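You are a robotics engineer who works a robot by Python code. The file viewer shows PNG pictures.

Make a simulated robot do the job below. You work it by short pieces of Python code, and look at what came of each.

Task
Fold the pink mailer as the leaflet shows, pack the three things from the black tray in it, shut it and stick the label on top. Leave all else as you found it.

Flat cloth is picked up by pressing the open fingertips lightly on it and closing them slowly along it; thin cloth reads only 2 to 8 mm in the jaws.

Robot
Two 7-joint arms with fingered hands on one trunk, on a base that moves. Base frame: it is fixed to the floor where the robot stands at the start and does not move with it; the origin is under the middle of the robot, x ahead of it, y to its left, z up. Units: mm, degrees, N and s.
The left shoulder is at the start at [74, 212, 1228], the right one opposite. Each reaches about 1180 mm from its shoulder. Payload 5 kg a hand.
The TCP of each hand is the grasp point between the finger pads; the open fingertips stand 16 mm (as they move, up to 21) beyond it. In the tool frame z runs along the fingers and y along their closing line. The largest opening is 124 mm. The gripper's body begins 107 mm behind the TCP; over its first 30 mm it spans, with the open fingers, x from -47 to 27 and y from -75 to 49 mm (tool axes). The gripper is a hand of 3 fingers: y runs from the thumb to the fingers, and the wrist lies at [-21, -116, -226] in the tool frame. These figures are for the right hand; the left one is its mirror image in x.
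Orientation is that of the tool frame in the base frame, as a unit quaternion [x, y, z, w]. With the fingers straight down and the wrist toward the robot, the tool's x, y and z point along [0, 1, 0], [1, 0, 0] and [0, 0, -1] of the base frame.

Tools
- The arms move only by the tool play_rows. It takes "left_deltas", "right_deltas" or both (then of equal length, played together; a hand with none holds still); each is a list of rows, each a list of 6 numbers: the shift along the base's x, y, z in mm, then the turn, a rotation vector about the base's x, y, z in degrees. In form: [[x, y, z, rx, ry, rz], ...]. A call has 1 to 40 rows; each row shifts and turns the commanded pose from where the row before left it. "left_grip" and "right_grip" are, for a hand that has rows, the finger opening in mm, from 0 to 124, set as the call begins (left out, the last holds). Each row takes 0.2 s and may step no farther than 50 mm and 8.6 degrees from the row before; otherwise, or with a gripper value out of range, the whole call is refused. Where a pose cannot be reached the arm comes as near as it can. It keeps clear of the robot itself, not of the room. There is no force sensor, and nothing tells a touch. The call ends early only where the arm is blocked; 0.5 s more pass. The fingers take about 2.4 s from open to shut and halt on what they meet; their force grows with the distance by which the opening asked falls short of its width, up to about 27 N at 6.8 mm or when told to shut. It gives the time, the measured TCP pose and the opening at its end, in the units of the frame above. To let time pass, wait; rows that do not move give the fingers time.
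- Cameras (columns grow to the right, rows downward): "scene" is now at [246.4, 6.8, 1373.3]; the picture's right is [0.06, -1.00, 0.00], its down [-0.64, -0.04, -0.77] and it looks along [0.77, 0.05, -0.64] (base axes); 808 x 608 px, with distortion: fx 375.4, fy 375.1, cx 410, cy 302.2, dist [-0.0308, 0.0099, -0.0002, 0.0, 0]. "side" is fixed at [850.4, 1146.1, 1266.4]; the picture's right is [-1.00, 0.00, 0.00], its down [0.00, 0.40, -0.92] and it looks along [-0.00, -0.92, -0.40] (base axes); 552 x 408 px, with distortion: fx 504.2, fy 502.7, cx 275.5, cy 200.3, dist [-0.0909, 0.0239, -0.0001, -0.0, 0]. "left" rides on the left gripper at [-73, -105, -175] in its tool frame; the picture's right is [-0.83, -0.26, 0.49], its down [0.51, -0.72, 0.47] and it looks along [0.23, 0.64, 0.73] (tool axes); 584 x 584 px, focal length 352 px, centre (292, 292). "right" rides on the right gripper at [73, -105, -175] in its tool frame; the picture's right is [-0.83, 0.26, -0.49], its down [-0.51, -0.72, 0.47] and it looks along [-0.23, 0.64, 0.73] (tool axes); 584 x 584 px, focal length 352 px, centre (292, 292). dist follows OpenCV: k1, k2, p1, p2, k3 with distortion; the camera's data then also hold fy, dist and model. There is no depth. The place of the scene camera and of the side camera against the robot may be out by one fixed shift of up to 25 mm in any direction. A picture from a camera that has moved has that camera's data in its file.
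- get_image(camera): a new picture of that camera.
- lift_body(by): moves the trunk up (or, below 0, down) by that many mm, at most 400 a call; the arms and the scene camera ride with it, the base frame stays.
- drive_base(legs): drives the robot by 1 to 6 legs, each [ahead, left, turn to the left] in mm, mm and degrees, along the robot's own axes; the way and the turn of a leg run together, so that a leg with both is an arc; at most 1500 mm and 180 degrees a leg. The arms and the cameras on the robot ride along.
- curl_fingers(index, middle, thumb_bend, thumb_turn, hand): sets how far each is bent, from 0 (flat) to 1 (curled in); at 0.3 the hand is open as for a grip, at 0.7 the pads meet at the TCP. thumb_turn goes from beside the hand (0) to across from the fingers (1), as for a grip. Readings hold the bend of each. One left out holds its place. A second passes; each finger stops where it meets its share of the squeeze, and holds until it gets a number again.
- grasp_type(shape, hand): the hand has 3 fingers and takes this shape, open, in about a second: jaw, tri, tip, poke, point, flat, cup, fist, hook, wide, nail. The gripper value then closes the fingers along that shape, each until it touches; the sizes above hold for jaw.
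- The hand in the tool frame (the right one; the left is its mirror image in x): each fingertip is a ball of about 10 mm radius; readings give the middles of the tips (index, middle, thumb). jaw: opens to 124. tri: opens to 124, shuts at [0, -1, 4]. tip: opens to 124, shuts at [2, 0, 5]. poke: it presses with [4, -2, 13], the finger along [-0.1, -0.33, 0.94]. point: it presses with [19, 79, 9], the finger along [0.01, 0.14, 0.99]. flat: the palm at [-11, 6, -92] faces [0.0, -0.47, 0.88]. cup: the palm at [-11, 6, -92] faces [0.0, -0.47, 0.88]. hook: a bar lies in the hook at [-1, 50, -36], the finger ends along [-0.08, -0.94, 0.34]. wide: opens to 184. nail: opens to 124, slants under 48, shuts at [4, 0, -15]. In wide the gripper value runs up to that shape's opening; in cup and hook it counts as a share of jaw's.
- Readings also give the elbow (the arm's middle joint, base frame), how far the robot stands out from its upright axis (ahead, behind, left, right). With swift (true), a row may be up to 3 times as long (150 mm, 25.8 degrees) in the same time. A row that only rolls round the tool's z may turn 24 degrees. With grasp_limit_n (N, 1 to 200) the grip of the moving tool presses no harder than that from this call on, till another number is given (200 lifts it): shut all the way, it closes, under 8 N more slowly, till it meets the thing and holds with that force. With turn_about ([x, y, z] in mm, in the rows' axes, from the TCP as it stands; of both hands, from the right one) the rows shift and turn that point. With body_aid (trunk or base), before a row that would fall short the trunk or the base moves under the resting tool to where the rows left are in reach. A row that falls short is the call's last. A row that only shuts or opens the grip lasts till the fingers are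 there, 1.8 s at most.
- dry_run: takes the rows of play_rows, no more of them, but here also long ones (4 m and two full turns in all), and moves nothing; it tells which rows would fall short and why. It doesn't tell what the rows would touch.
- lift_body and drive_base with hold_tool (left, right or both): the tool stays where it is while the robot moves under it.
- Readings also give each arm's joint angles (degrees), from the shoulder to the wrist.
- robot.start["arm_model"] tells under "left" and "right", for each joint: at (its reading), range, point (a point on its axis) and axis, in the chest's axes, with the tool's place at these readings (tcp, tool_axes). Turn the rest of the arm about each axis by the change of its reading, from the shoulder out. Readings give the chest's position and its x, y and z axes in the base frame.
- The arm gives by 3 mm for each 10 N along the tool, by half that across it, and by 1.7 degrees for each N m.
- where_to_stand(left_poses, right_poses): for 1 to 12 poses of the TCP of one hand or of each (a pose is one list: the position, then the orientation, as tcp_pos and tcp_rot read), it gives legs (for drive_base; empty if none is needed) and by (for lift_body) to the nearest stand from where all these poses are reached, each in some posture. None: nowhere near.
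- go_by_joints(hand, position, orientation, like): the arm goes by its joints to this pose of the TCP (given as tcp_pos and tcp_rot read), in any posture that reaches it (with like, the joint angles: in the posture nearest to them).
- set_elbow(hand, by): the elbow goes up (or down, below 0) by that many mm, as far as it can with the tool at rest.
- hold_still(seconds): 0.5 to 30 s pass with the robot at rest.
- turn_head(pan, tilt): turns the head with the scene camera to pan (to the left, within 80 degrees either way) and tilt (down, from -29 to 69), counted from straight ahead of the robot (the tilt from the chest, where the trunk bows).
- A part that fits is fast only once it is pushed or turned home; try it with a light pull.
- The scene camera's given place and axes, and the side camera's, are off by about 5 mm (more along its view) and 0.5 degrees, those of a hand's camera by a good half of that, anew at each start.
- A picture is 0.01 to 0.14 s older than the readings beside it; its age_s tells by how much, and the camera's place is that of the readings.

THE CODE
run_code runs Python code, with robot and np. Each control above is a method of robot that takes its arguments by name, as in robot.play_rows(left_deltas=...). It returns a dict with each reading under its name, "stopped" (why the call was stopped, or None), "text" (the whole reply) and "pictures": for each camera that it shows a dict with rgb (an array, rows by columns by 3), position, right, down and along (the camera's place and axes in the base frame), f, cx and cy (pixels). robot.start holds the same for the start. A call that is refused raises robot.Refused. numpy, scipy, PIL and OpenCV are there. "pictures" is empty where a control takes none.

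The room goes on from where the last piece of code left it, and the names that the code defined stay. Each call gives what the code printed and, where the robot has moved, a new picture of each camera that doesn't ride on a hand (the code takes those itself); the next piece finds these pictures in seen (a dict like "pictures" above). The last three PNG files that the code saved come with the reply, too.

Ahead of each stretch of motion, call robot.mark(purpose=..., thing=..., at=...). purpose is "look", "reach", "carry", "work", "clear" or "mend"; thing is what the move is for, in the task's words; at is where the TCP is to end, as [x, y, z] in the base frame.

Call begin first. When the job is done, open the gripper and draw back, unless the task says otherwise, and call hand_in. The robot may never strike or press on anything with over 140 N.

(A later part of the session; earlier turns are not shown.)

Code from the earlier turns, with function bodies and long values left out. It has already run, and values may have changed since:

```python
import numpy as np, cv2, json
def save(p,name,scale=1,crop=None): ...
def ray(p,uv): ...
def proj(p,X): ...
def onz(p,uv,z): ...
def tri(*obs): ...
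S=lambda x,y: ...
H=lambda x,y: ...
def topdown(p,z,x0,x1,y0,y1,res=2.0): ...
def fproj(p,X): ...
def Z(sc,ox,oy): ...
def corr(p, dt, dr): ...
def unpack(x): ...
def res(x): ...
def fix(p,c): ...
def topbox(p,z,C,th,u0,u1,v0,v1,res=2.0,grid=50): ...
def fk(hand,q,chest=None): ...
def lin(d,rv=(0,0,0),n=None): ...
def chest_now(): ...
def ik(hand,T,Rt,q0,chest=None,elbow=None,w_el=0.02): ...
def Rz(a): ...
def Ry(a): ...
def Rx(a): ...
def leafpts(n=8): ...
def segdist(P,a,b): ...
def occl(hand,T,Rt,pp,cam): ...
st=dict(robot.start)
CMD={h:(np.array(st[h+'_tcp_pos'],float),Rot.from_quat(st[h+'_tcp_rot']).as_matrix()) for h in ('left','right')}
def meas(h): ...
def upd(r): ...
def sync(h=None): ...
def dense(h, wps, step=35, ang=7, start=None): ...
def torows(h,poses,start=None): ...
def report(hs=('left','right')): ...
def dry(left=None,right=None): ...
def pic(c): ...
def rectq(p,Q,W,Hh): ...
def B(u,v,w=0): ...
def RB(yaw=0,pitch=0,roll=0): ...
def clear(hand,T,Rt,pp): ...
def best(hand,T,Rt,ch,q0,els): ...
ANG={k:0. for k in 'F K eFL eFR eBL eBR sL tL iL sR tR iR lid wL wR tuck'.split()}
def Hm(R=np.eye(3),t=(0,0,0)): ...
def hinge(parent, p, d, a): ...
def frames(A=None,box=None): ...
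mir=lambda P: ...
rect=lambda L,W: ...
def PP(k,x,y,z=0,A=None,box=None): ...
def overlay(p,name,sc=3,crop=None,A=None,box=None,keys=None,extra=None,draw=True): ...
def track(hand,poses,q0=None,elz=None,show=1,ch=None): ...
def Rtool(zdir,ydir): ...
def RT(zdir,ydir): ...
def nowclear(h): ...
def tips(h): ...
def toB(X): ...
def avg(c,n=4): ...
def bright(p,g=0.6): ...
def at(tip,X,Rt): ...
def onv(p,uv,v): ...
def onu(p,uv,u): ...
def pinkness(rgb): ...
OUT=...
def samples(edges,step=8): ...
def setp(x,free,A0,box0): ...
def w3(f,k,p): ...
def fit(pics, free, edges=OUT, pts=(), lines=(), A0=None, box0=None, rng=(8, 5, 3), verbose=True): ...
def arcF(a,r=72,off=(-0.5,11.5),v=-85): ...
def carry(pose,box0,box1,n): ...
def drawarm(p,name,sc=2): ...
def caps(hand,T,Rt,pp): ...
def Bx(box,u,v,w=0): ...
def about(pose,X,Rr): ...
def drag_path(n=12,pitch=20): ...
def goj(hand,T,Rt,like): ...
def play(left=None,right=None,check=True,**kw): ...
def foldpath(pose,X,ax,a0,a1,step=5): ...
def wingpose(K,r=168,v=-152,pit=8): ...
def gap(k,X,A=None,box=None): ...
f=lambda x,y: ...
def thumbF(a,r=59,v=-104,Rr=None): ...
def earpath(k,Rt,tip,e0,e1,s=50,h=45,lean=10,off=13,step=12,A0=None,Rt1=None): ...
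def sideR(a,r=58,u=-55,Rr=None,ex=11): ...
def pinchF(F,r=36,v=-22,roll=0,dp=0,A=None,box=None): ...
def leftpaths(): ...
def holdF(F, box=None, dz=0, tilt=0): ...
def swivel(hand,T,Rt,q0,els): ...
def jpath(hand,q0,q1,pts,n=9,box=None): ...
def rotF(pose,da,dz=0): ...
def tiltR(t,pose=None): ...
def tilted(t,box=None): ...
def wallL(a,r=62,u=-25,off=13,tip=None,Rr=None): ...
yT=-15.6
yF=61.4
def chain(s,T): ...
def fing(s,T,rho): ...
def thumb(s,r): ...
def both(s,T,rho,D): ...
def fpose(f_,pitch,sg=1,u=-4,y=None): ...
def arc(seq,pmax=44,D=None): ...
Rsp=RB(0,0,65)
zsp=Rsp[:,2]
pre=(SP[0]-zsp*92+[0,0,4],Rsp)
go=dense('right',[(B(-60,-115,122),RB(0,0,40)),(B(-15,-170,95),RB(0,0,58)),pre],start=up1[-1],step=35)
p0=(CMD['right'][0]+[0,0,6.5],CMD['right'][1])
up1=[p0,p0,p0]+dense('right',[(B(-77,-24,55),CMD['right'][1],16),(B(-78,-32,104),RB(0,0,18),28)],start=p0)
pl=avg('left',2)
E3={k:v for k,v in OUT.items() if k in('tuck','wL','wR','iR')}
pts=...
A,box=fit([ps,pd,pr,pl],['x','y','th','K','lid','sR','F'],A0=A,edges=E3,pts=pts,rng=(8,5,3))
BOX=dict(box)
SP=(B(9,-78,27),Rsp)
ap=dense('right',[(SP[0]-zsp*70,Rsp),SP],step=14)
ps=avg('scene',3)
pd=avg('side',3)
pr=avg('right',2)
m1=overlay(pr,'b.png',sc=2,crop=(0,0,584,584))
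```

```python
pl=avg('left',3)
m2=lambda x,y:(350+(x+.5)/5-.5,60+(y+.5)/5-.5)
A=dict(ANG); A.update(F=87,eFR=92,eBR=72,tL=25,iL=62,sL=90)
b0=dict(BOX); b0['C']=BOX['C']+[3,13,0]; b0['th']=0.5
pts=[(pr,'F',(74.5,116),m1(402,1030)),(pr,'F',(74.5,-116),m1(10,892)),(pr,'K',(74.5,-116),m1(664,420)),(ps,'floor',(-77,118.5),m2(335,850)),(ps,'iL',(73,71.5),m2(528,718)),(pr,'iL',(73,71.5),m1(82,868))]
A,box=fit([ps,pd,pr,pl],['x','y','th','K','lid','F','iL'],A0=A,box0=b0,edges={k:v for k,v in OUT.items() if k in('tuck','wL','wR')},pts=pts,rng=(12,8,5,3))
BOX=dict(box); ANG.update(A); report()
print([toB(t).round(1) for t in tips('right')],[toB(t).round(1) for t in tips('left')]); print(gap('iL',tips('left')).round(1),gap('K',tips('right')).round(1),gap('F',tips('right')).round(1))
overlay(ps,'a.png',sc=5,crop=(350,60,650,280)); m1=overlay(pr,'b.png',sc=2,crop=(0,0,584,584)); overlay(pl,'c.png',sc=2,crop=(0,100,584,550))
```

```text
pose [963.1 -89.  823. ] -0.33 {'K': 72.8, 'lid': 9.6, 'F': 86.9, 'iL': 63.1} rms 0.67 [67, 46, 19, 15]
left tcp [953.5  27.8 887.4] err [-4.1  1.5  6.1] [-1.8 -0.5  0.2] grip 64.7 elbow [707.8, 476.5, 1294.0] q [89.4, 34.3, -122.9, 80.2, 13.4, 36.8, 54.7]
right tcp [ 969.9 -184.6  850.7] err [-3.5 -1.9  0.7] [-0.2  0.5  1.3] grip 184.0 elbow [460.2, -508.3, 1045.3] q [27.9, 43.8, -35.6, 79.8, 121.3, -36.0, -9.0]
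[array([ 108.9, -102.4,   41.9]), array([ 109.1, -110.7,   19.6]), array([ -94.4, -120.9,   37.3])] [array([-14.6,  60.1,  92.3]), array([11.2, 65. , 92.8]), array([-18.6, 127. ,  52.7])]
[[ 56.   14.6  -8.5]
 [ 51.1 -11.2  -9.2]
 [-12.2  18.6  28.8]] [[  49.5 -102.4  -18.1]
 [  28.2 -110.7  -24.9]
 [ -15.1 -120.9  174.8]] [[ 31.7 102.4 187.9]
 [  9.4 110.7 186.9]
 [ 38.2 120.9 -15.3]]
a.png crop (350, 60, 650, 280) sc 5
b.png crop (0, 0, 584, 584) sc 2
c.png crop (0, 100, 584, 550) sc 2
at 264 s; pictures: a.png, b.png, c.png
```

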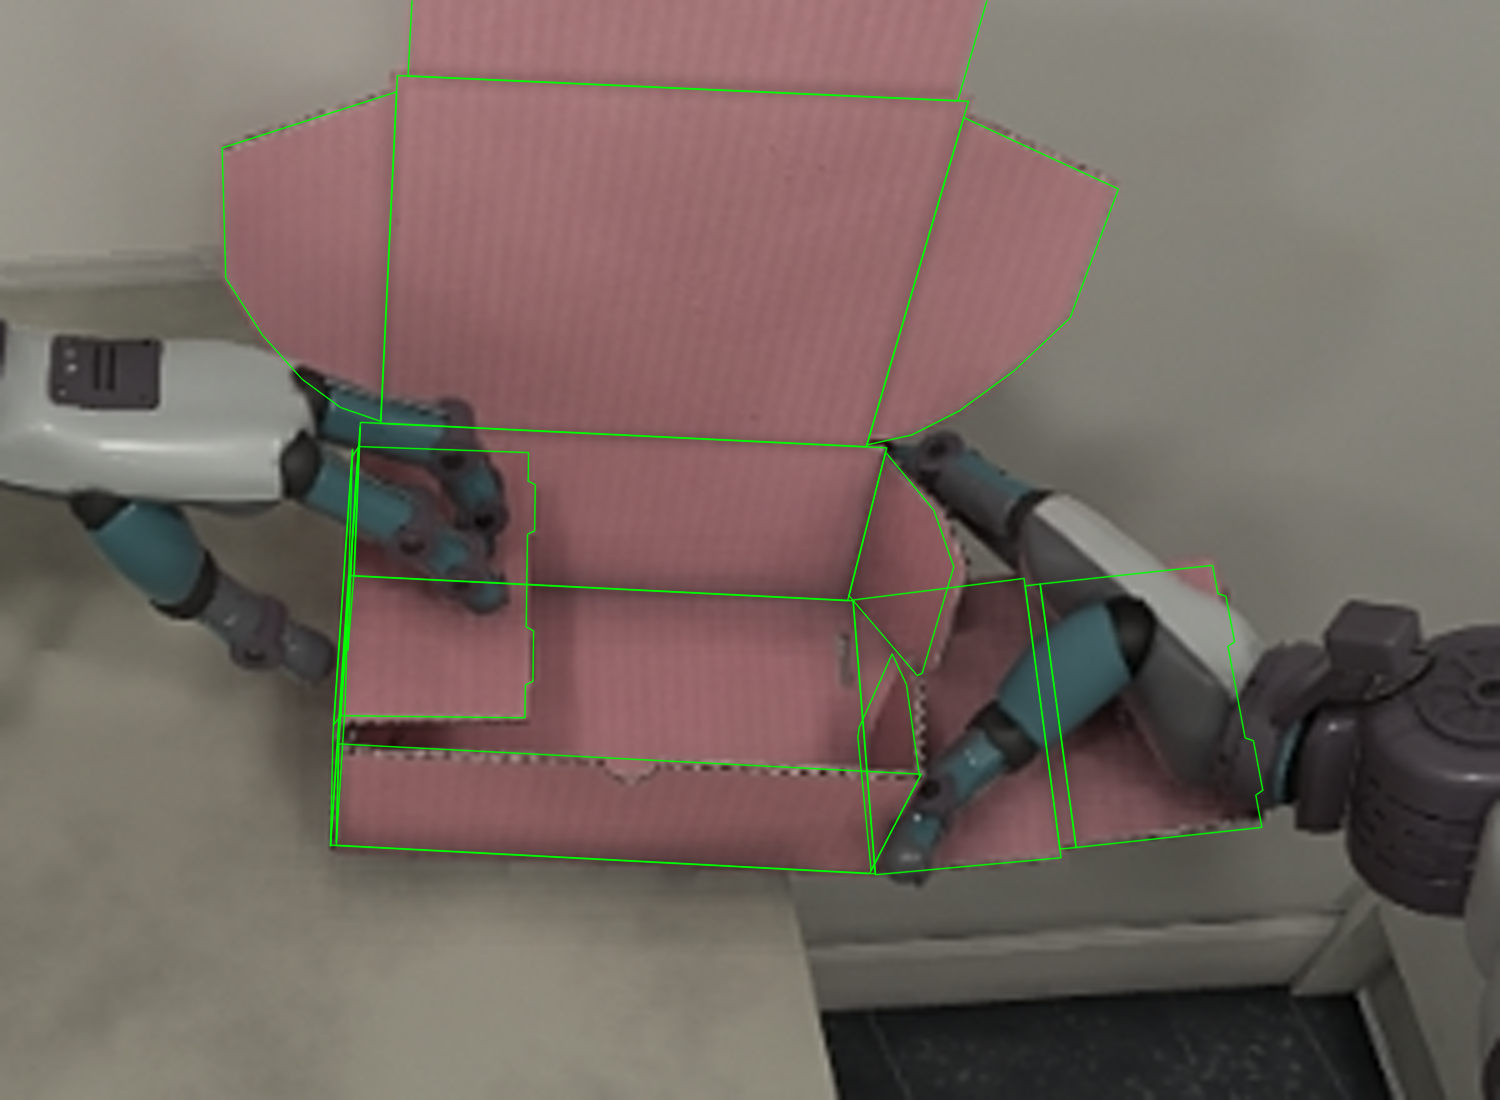

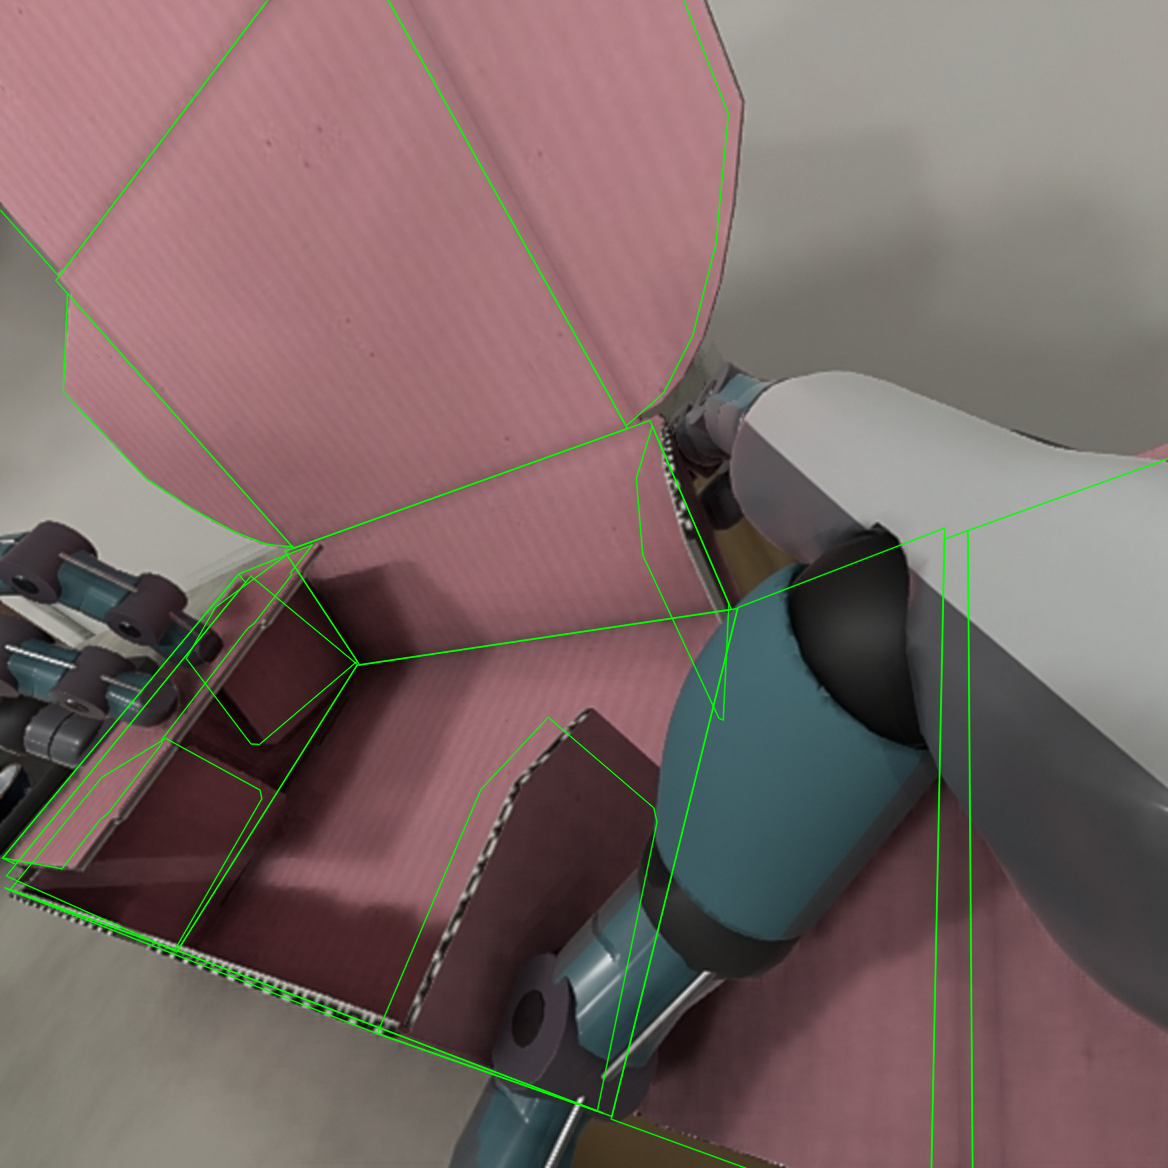

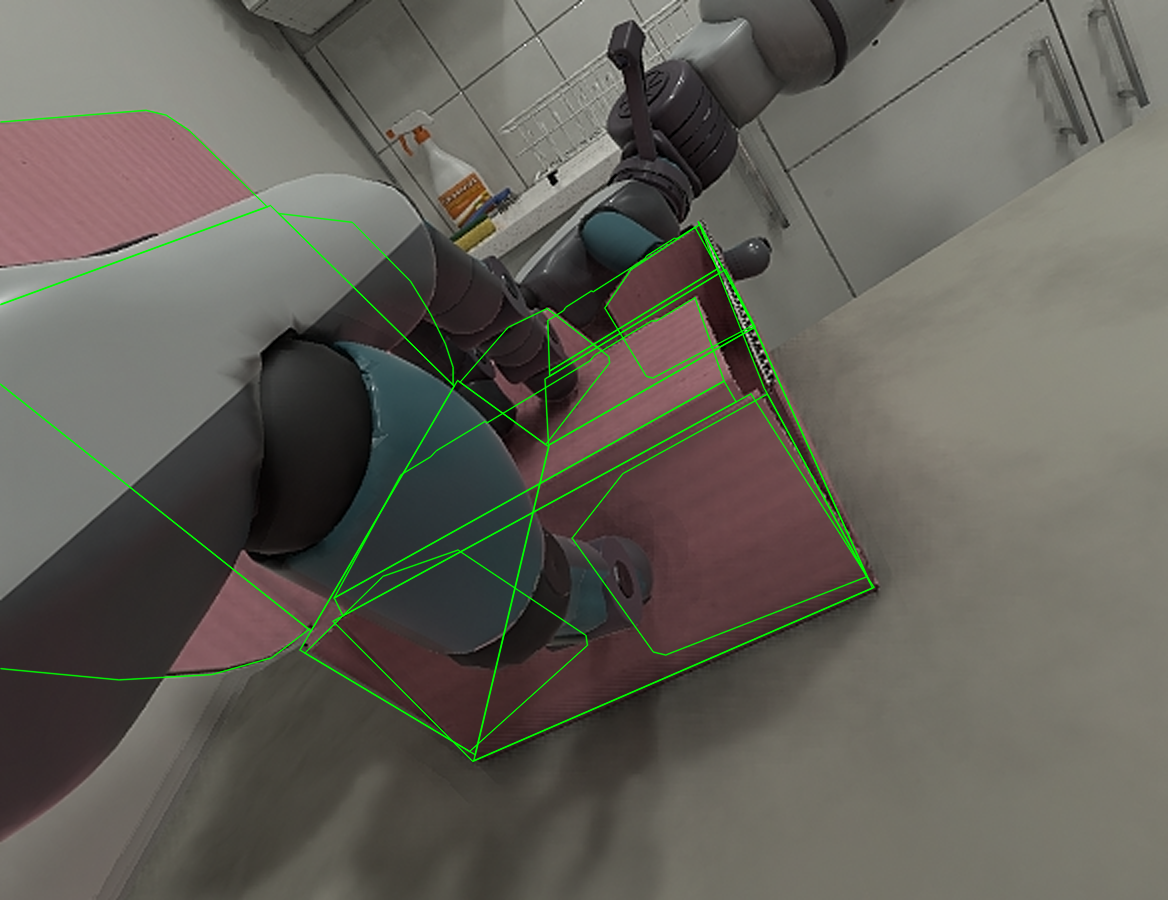

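```python
BOX['C']=np.array([962.6,-90.3,823.]); BOX['th']=-0.1
Rsp=RB(-1,0,65)
SP=(B(3.5,-91,27),Rsp)
r=play(right=dense('right',[SP],step=4,ang=1.6)); print([toB(t).round(1) for t in tips('right')])
ps=avg('scene',3); pr=avg('right',2)
overlay(ps,'a.png',sc=5,crop=(350,60,650,280)); m1=overlay(pr,'b.png',sc=2,crop=(0,0,584,584))
```

```text
right tcp [ 964.5 -181.5  849.4] err [-1.4 -0.2 -0.6] [-0.1 -0.1  1.1] grip 184.0 elbow [442.9, -516.8, 1049.0] q [25.8, 45.3, -36.5, 83.5, 121.3, -29.4, -7.5]
[array([ 102.8, -105.3,   41.6]), array([ 102.6, -113.6,   19.3]), array([-101.3, -109.5,   34.3])]
a.png crop (350, 60, 650, 280) sc 5
b.png crop (0, 0, 584, 584) sc 2
at 265 s; pictures: scene, side, a.png, b.png
```

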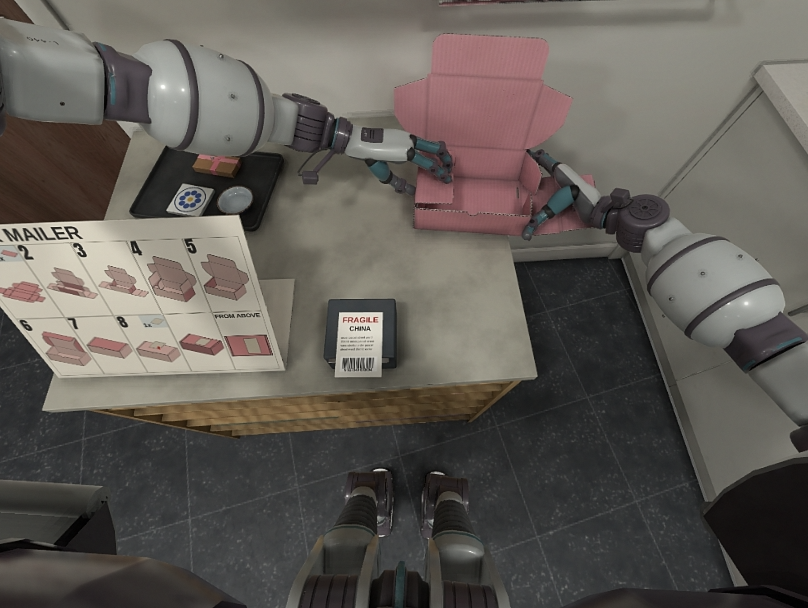

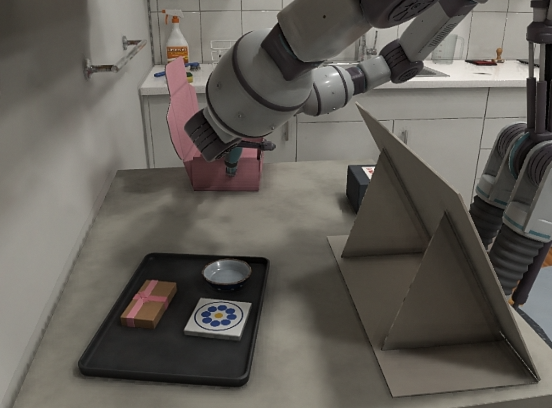

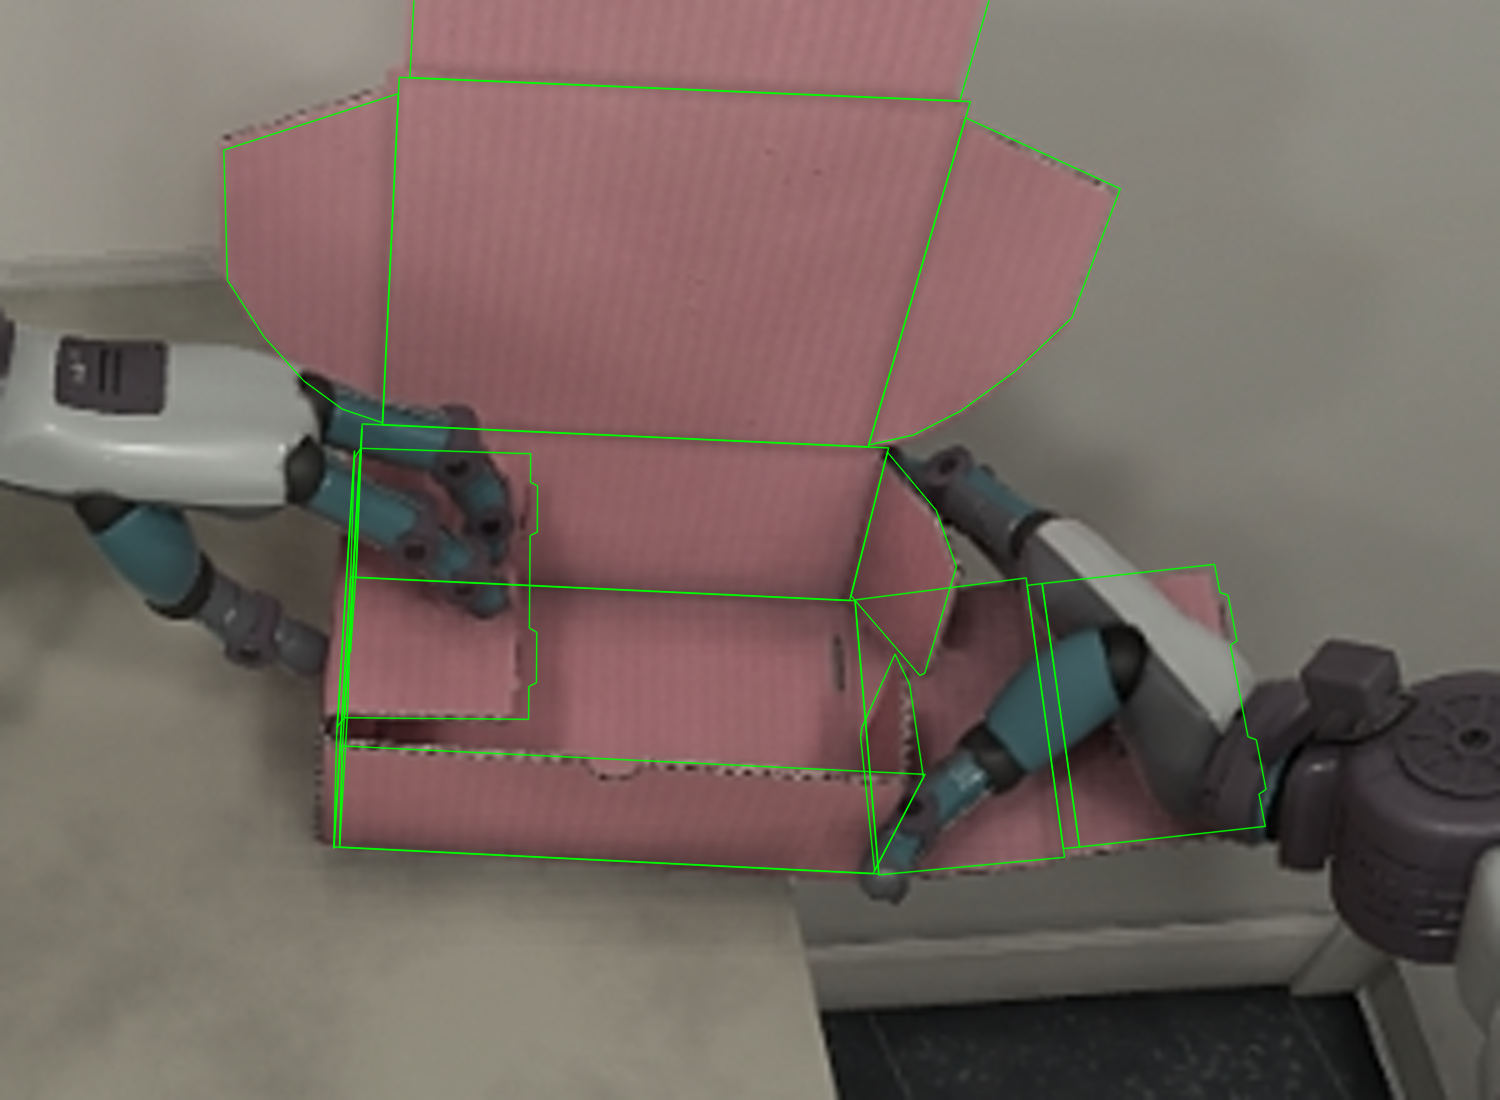

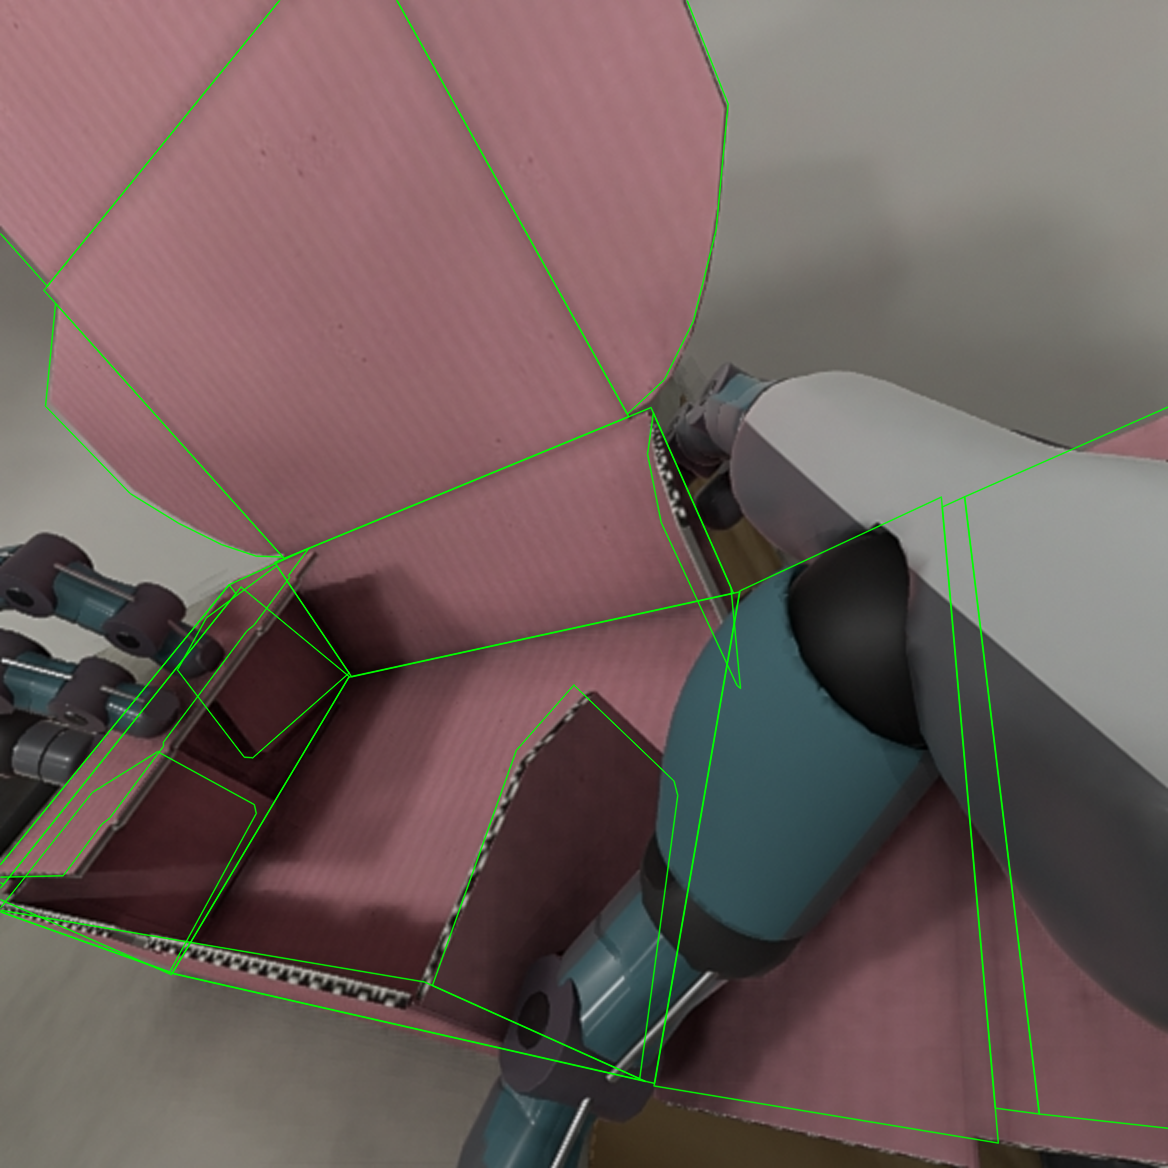

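```python
pd=avg('side',3); pl=avg('left',3)
pts=[(pr,'F',(74.5,116),m1(412,1006)),(pr,'K',(74.5,-116),m1(652,414)),(ps,'floor',(-77,118.5),m2(320,842)),(ps,'F',(74.5,-116),m2(326,740)),(ps,'F',(74.5,116),m2(908,780))]
b0=dict(BOX); b0['C']=BOX['C']+[0,4,0]; b0['th']=-1
A,box=fit([ps,pd,pr,pl],['x','y','th','K','lid','F'],box0=b0,edges={k:v for k,v in OUT.items() if k in('tuck','wL','wR')},pts=pts,rng=(8,5,3))
BOX=dict(box); ANG.update(A)
upd(robot.hold_still(seconds=0.5)) if False else None
print([toB(t).round(1) for t in tips('right')],[toB(t).round(1) for t in tips('left')])
def tpose(t,pitch,sg=1,u=0):
    return at((0,yT,4.0),B(u,sg*t[0],t[1]),RB(-90*sg,pitch))
Lr=dense('left',[tpose((131.5,57),37,u=-4)],step=6,ang=3)
print([toB(p+Rr@[0,yF,4.5]).round(0).tolist() for p,Rr in [CMD['left']]+Lr],[toB(p+Rr@[0,yT,4]).round(0).tolist() for p,Rr in [CMD['left']]+Lr])
```

```text
pose [962.  -85.8 823. ] -1.51 {'K': 73.5, 'lid': 8.5, 'F': 86.0} rms 0.67 [67, 46, 24, 14]
[array([ 106. , -107.2,   41.6]), array([ 106. , -115.5,   19.3]), array([ -97.9, -116.4,   34.3])] [array([-12.9,  54. ,  90.3]), array([13.9, 55.6, 90.7]), array([-12.7, 125.5,  50.1])]
[[-3.0, 56.0, 84.0], [-4.0, 61.0, 90.0], [-4.0, 65.0, 97.0], [-4.0, 70.0, 103.0]] [[-8.0, 124.0, 47.0], [-7.0, 126.0, 50.0], [-5.0, 129.0, 54.0], [-4.0, 132.0, 57.0]]
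at 265 s; pictures: none, as the robot has not moved
```

```python
robot.mark(purpose='work',thing="mailer's front and back walls",at=[float(x) for x in SP[0]])
r=play(left=Lr)
SP2=(B(0,-97,29),RB(0,0,65))
r=play(right=dense('right',[SP2],step=1.2),rg=160); print([toB(t).round(1) for t in tips('right')],st['right_fingertips'])
ps=avg('scene',3); pd=avg('side',3); pr=avg('right',2); pl=avg('left',3)
A=dict(ANG); A.update(K=88,F=89,tL=30,iL=45)
overlay(ps,'a.png',sc=5,A=A,crop=(350,60,650,280)); m1=overlay(pr,'b.png',sc=2,A=A,crop=(0,0,584,584)); overlay(pd,'c.png',sc=6,A=A,crop=(150,50,290,200))
```

```text
left tcp [958.7  37.6 892.2] err [-2.5  1.9 -0.4] [ 0.  -0.1 -0.2] grip 62.0 elbow [706.6, 471.5, 1277.4] q [86.7, 33.6, -121.1, 74.0, 14.2, 48.2, 52.4]
right tcp [ 960.4 -182.9  851.7] err [ 0.9 -0.1 -0.3] [-0.1 -0.2  0.1] grip 174.8 elbow [432.8, -522.3, 1049.9] q [24.5, 46.2, -36.2, 85.5, 121.0, -27.1, -6.4]
[array([  97.9, -107.9,   42.4]), array([  96.9, -115.9,   19.9]), array([ -95.1, -110.3,   34.8])] [[7.4, 97.0, -15.7], [-16.3, 95.9, -13.4], [0.3, -96.0, -14.5]]
a.png crop (350, 60, 650, 280) sc 5
b.png crop (0, 0, 584, 584) sc 2
c.png crop (150, 50, 290, 200) sc 6
at 268 s; pictures: scene, side, a.png, b.png, c.png
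```

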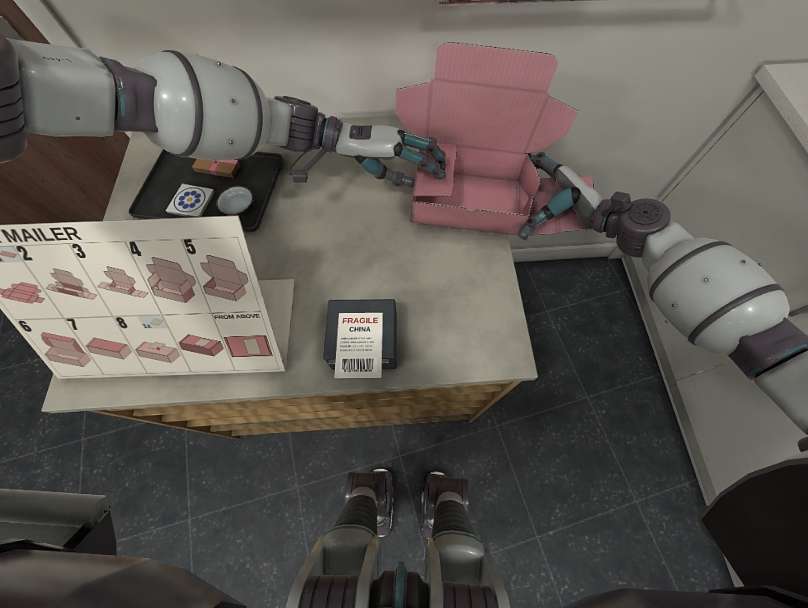

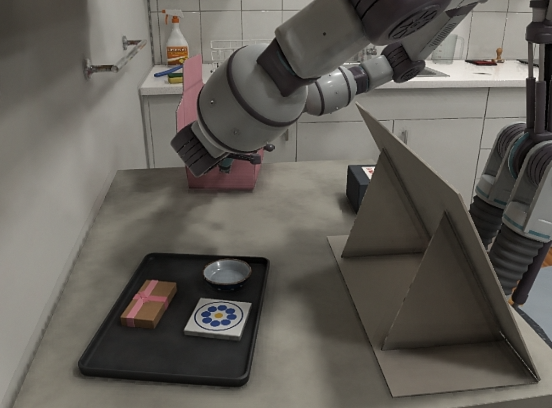

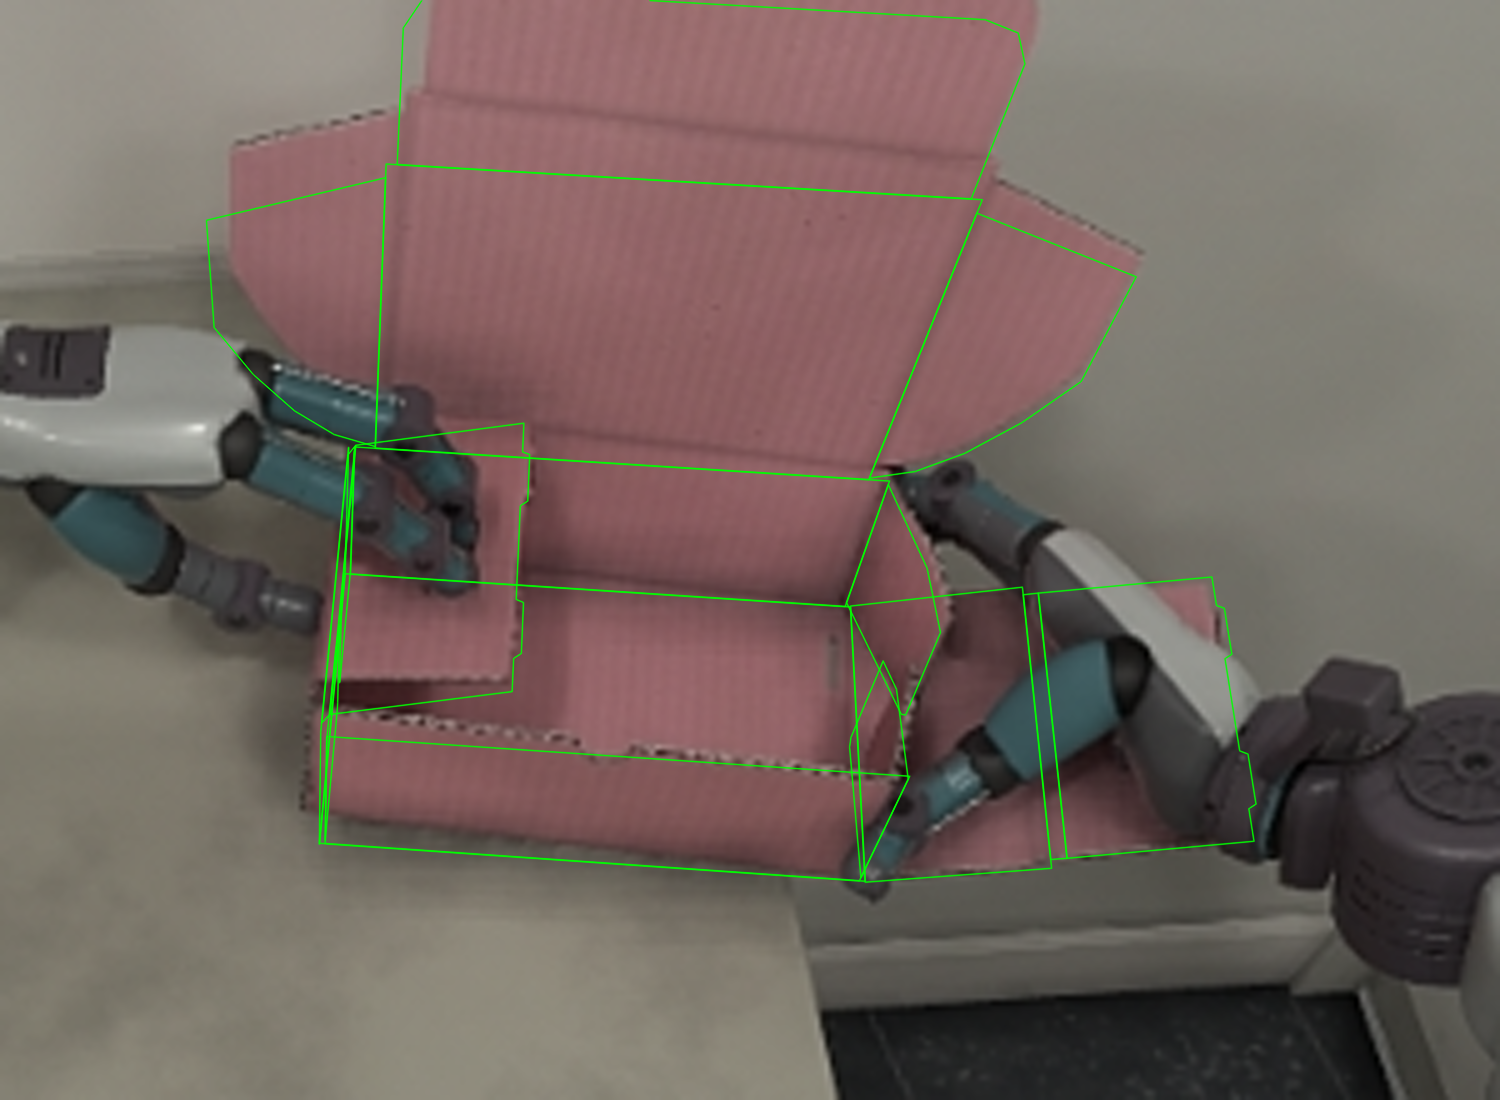

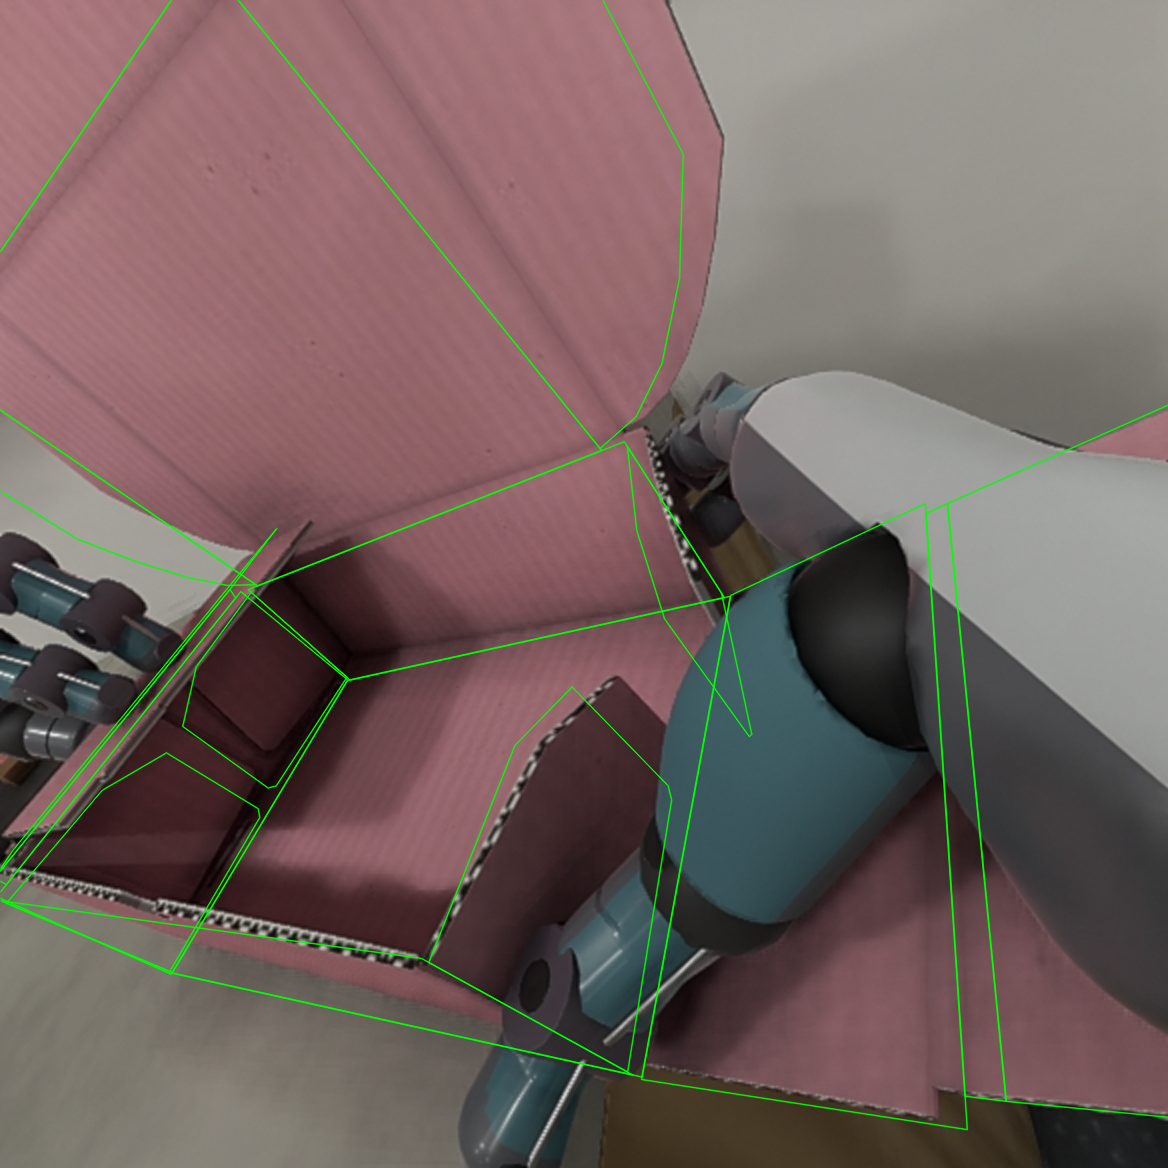

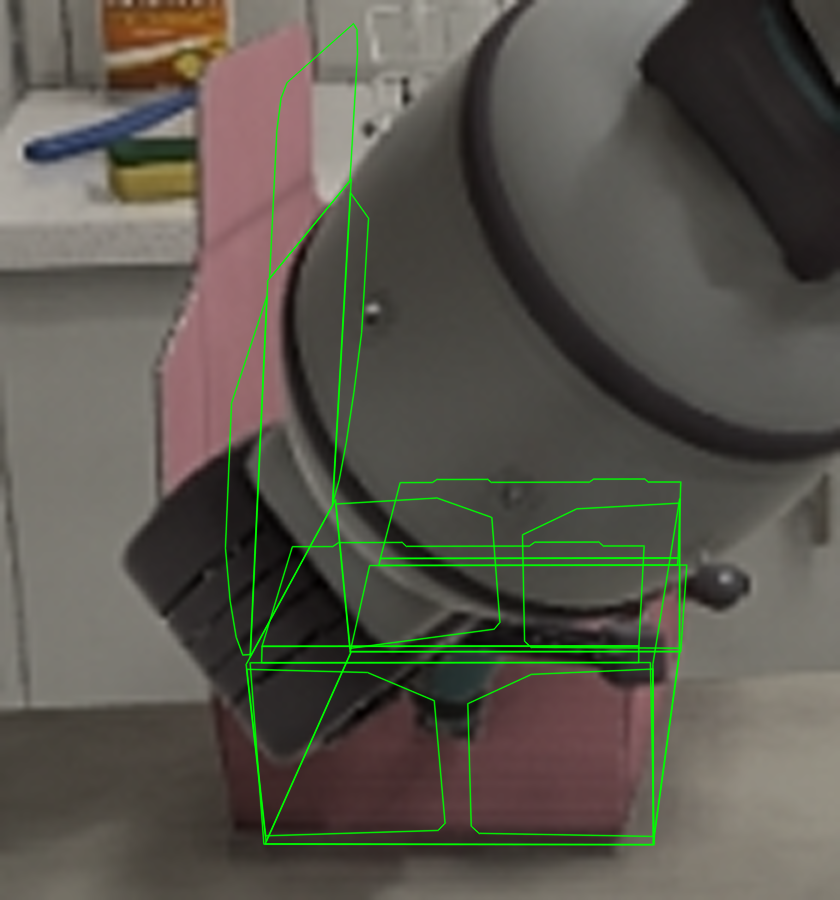

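```python
def setp(x,free,A0,box0):
    A=dict(A0); box=dict(box0); box['C']=box0['C'].copy(); rl=box0.get('roll',0); pt=box0.get('pit',0)
    for n,v in zip(free,x):
        if n in 'xyz' and len(n)==1: box['C']['xyz'.index(n)]+=v
        elif n=='th': box['th']+=v
        elif n=='roll': rl+=v
        elif n=='pit': pt+=v
        else: A[n]+=v
    if rl or pt: box['roll']=rl; box['pit']=pt; box['tilt']=Hm(Rx(rl)@Ry(pt),(0,0,0))
    return A,box
m3=lambda x,y:(150+(x+.5)/6-.5,50+(y+.5)/6-.5)
pts=[(pr,'F',(74.5,116),m1(422,964)),(pr,'K',(74.5,-116),m1(646,430)),(pr,'floor',(77,116),m1(352,655)),(ps,'floor',(-77,118.5),m2(303,808)),(ps,'F',(74.5,116),m2(898,778)),(ps,'K',(74.5,-116),m2(897,470)),(pd,'floor',(77,118.5),m3(236,826)),(pd,'floor',(-77,118.5),m3(618,826))]
b0=dict(BOX); b0['C']=BOX['C']+[4,0,0]; b0['th']=-4.5
A0=dict(ANG); A0.update(K=84,F=88)
A,box=fit([ps,pd,pr,pl],['x','y','z','th','roll','K','lid','F'],A0=A0,box0=b0,edges={k:v for k,v in OUT.items() if k in('tuck','wL','wR')},pts=pts,rng=(12,8,5,3)); print(box)
overlay(ps,'a.png',sc=5,A=A,box=box,crop=(350,60,650,280)); overlay(pr,'b.png',sc=2,A=A,box=box,crop=(0,0,584,584)); overlay(pl,'c.png',sc=2,A=A,box=box,crop=(0,100,584,584))
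```

```text
pose [970.  -82.7 825.4] -3.84 {'K': 83.5, 'lid': 8.9, 'F': 85.9} rms 0.53 [67, 41, 14, 24]
{'C': array([970. , -82.7, 825.4]), 'th': np.float64(-3.837910921408928), 'roll': np.float64(1.8744095147779607), 'pit': 0, 'tilt': array([[ 1.,  0.,  0.,  0.],
       [ 0.,  1., -0.,  0.],
       [ 0.,  0.,  1.,  0.],
       [ 0.,  0.,  0.,  1.]])}
a.png crop (350, 60, 650, 280) sc 5
b.png crop (0, 0, 584, 584) sc 2
c.png crop (0, 100, 584, 584) sc 2
at 268 s; pictures: a.png, b.png, c.png
```

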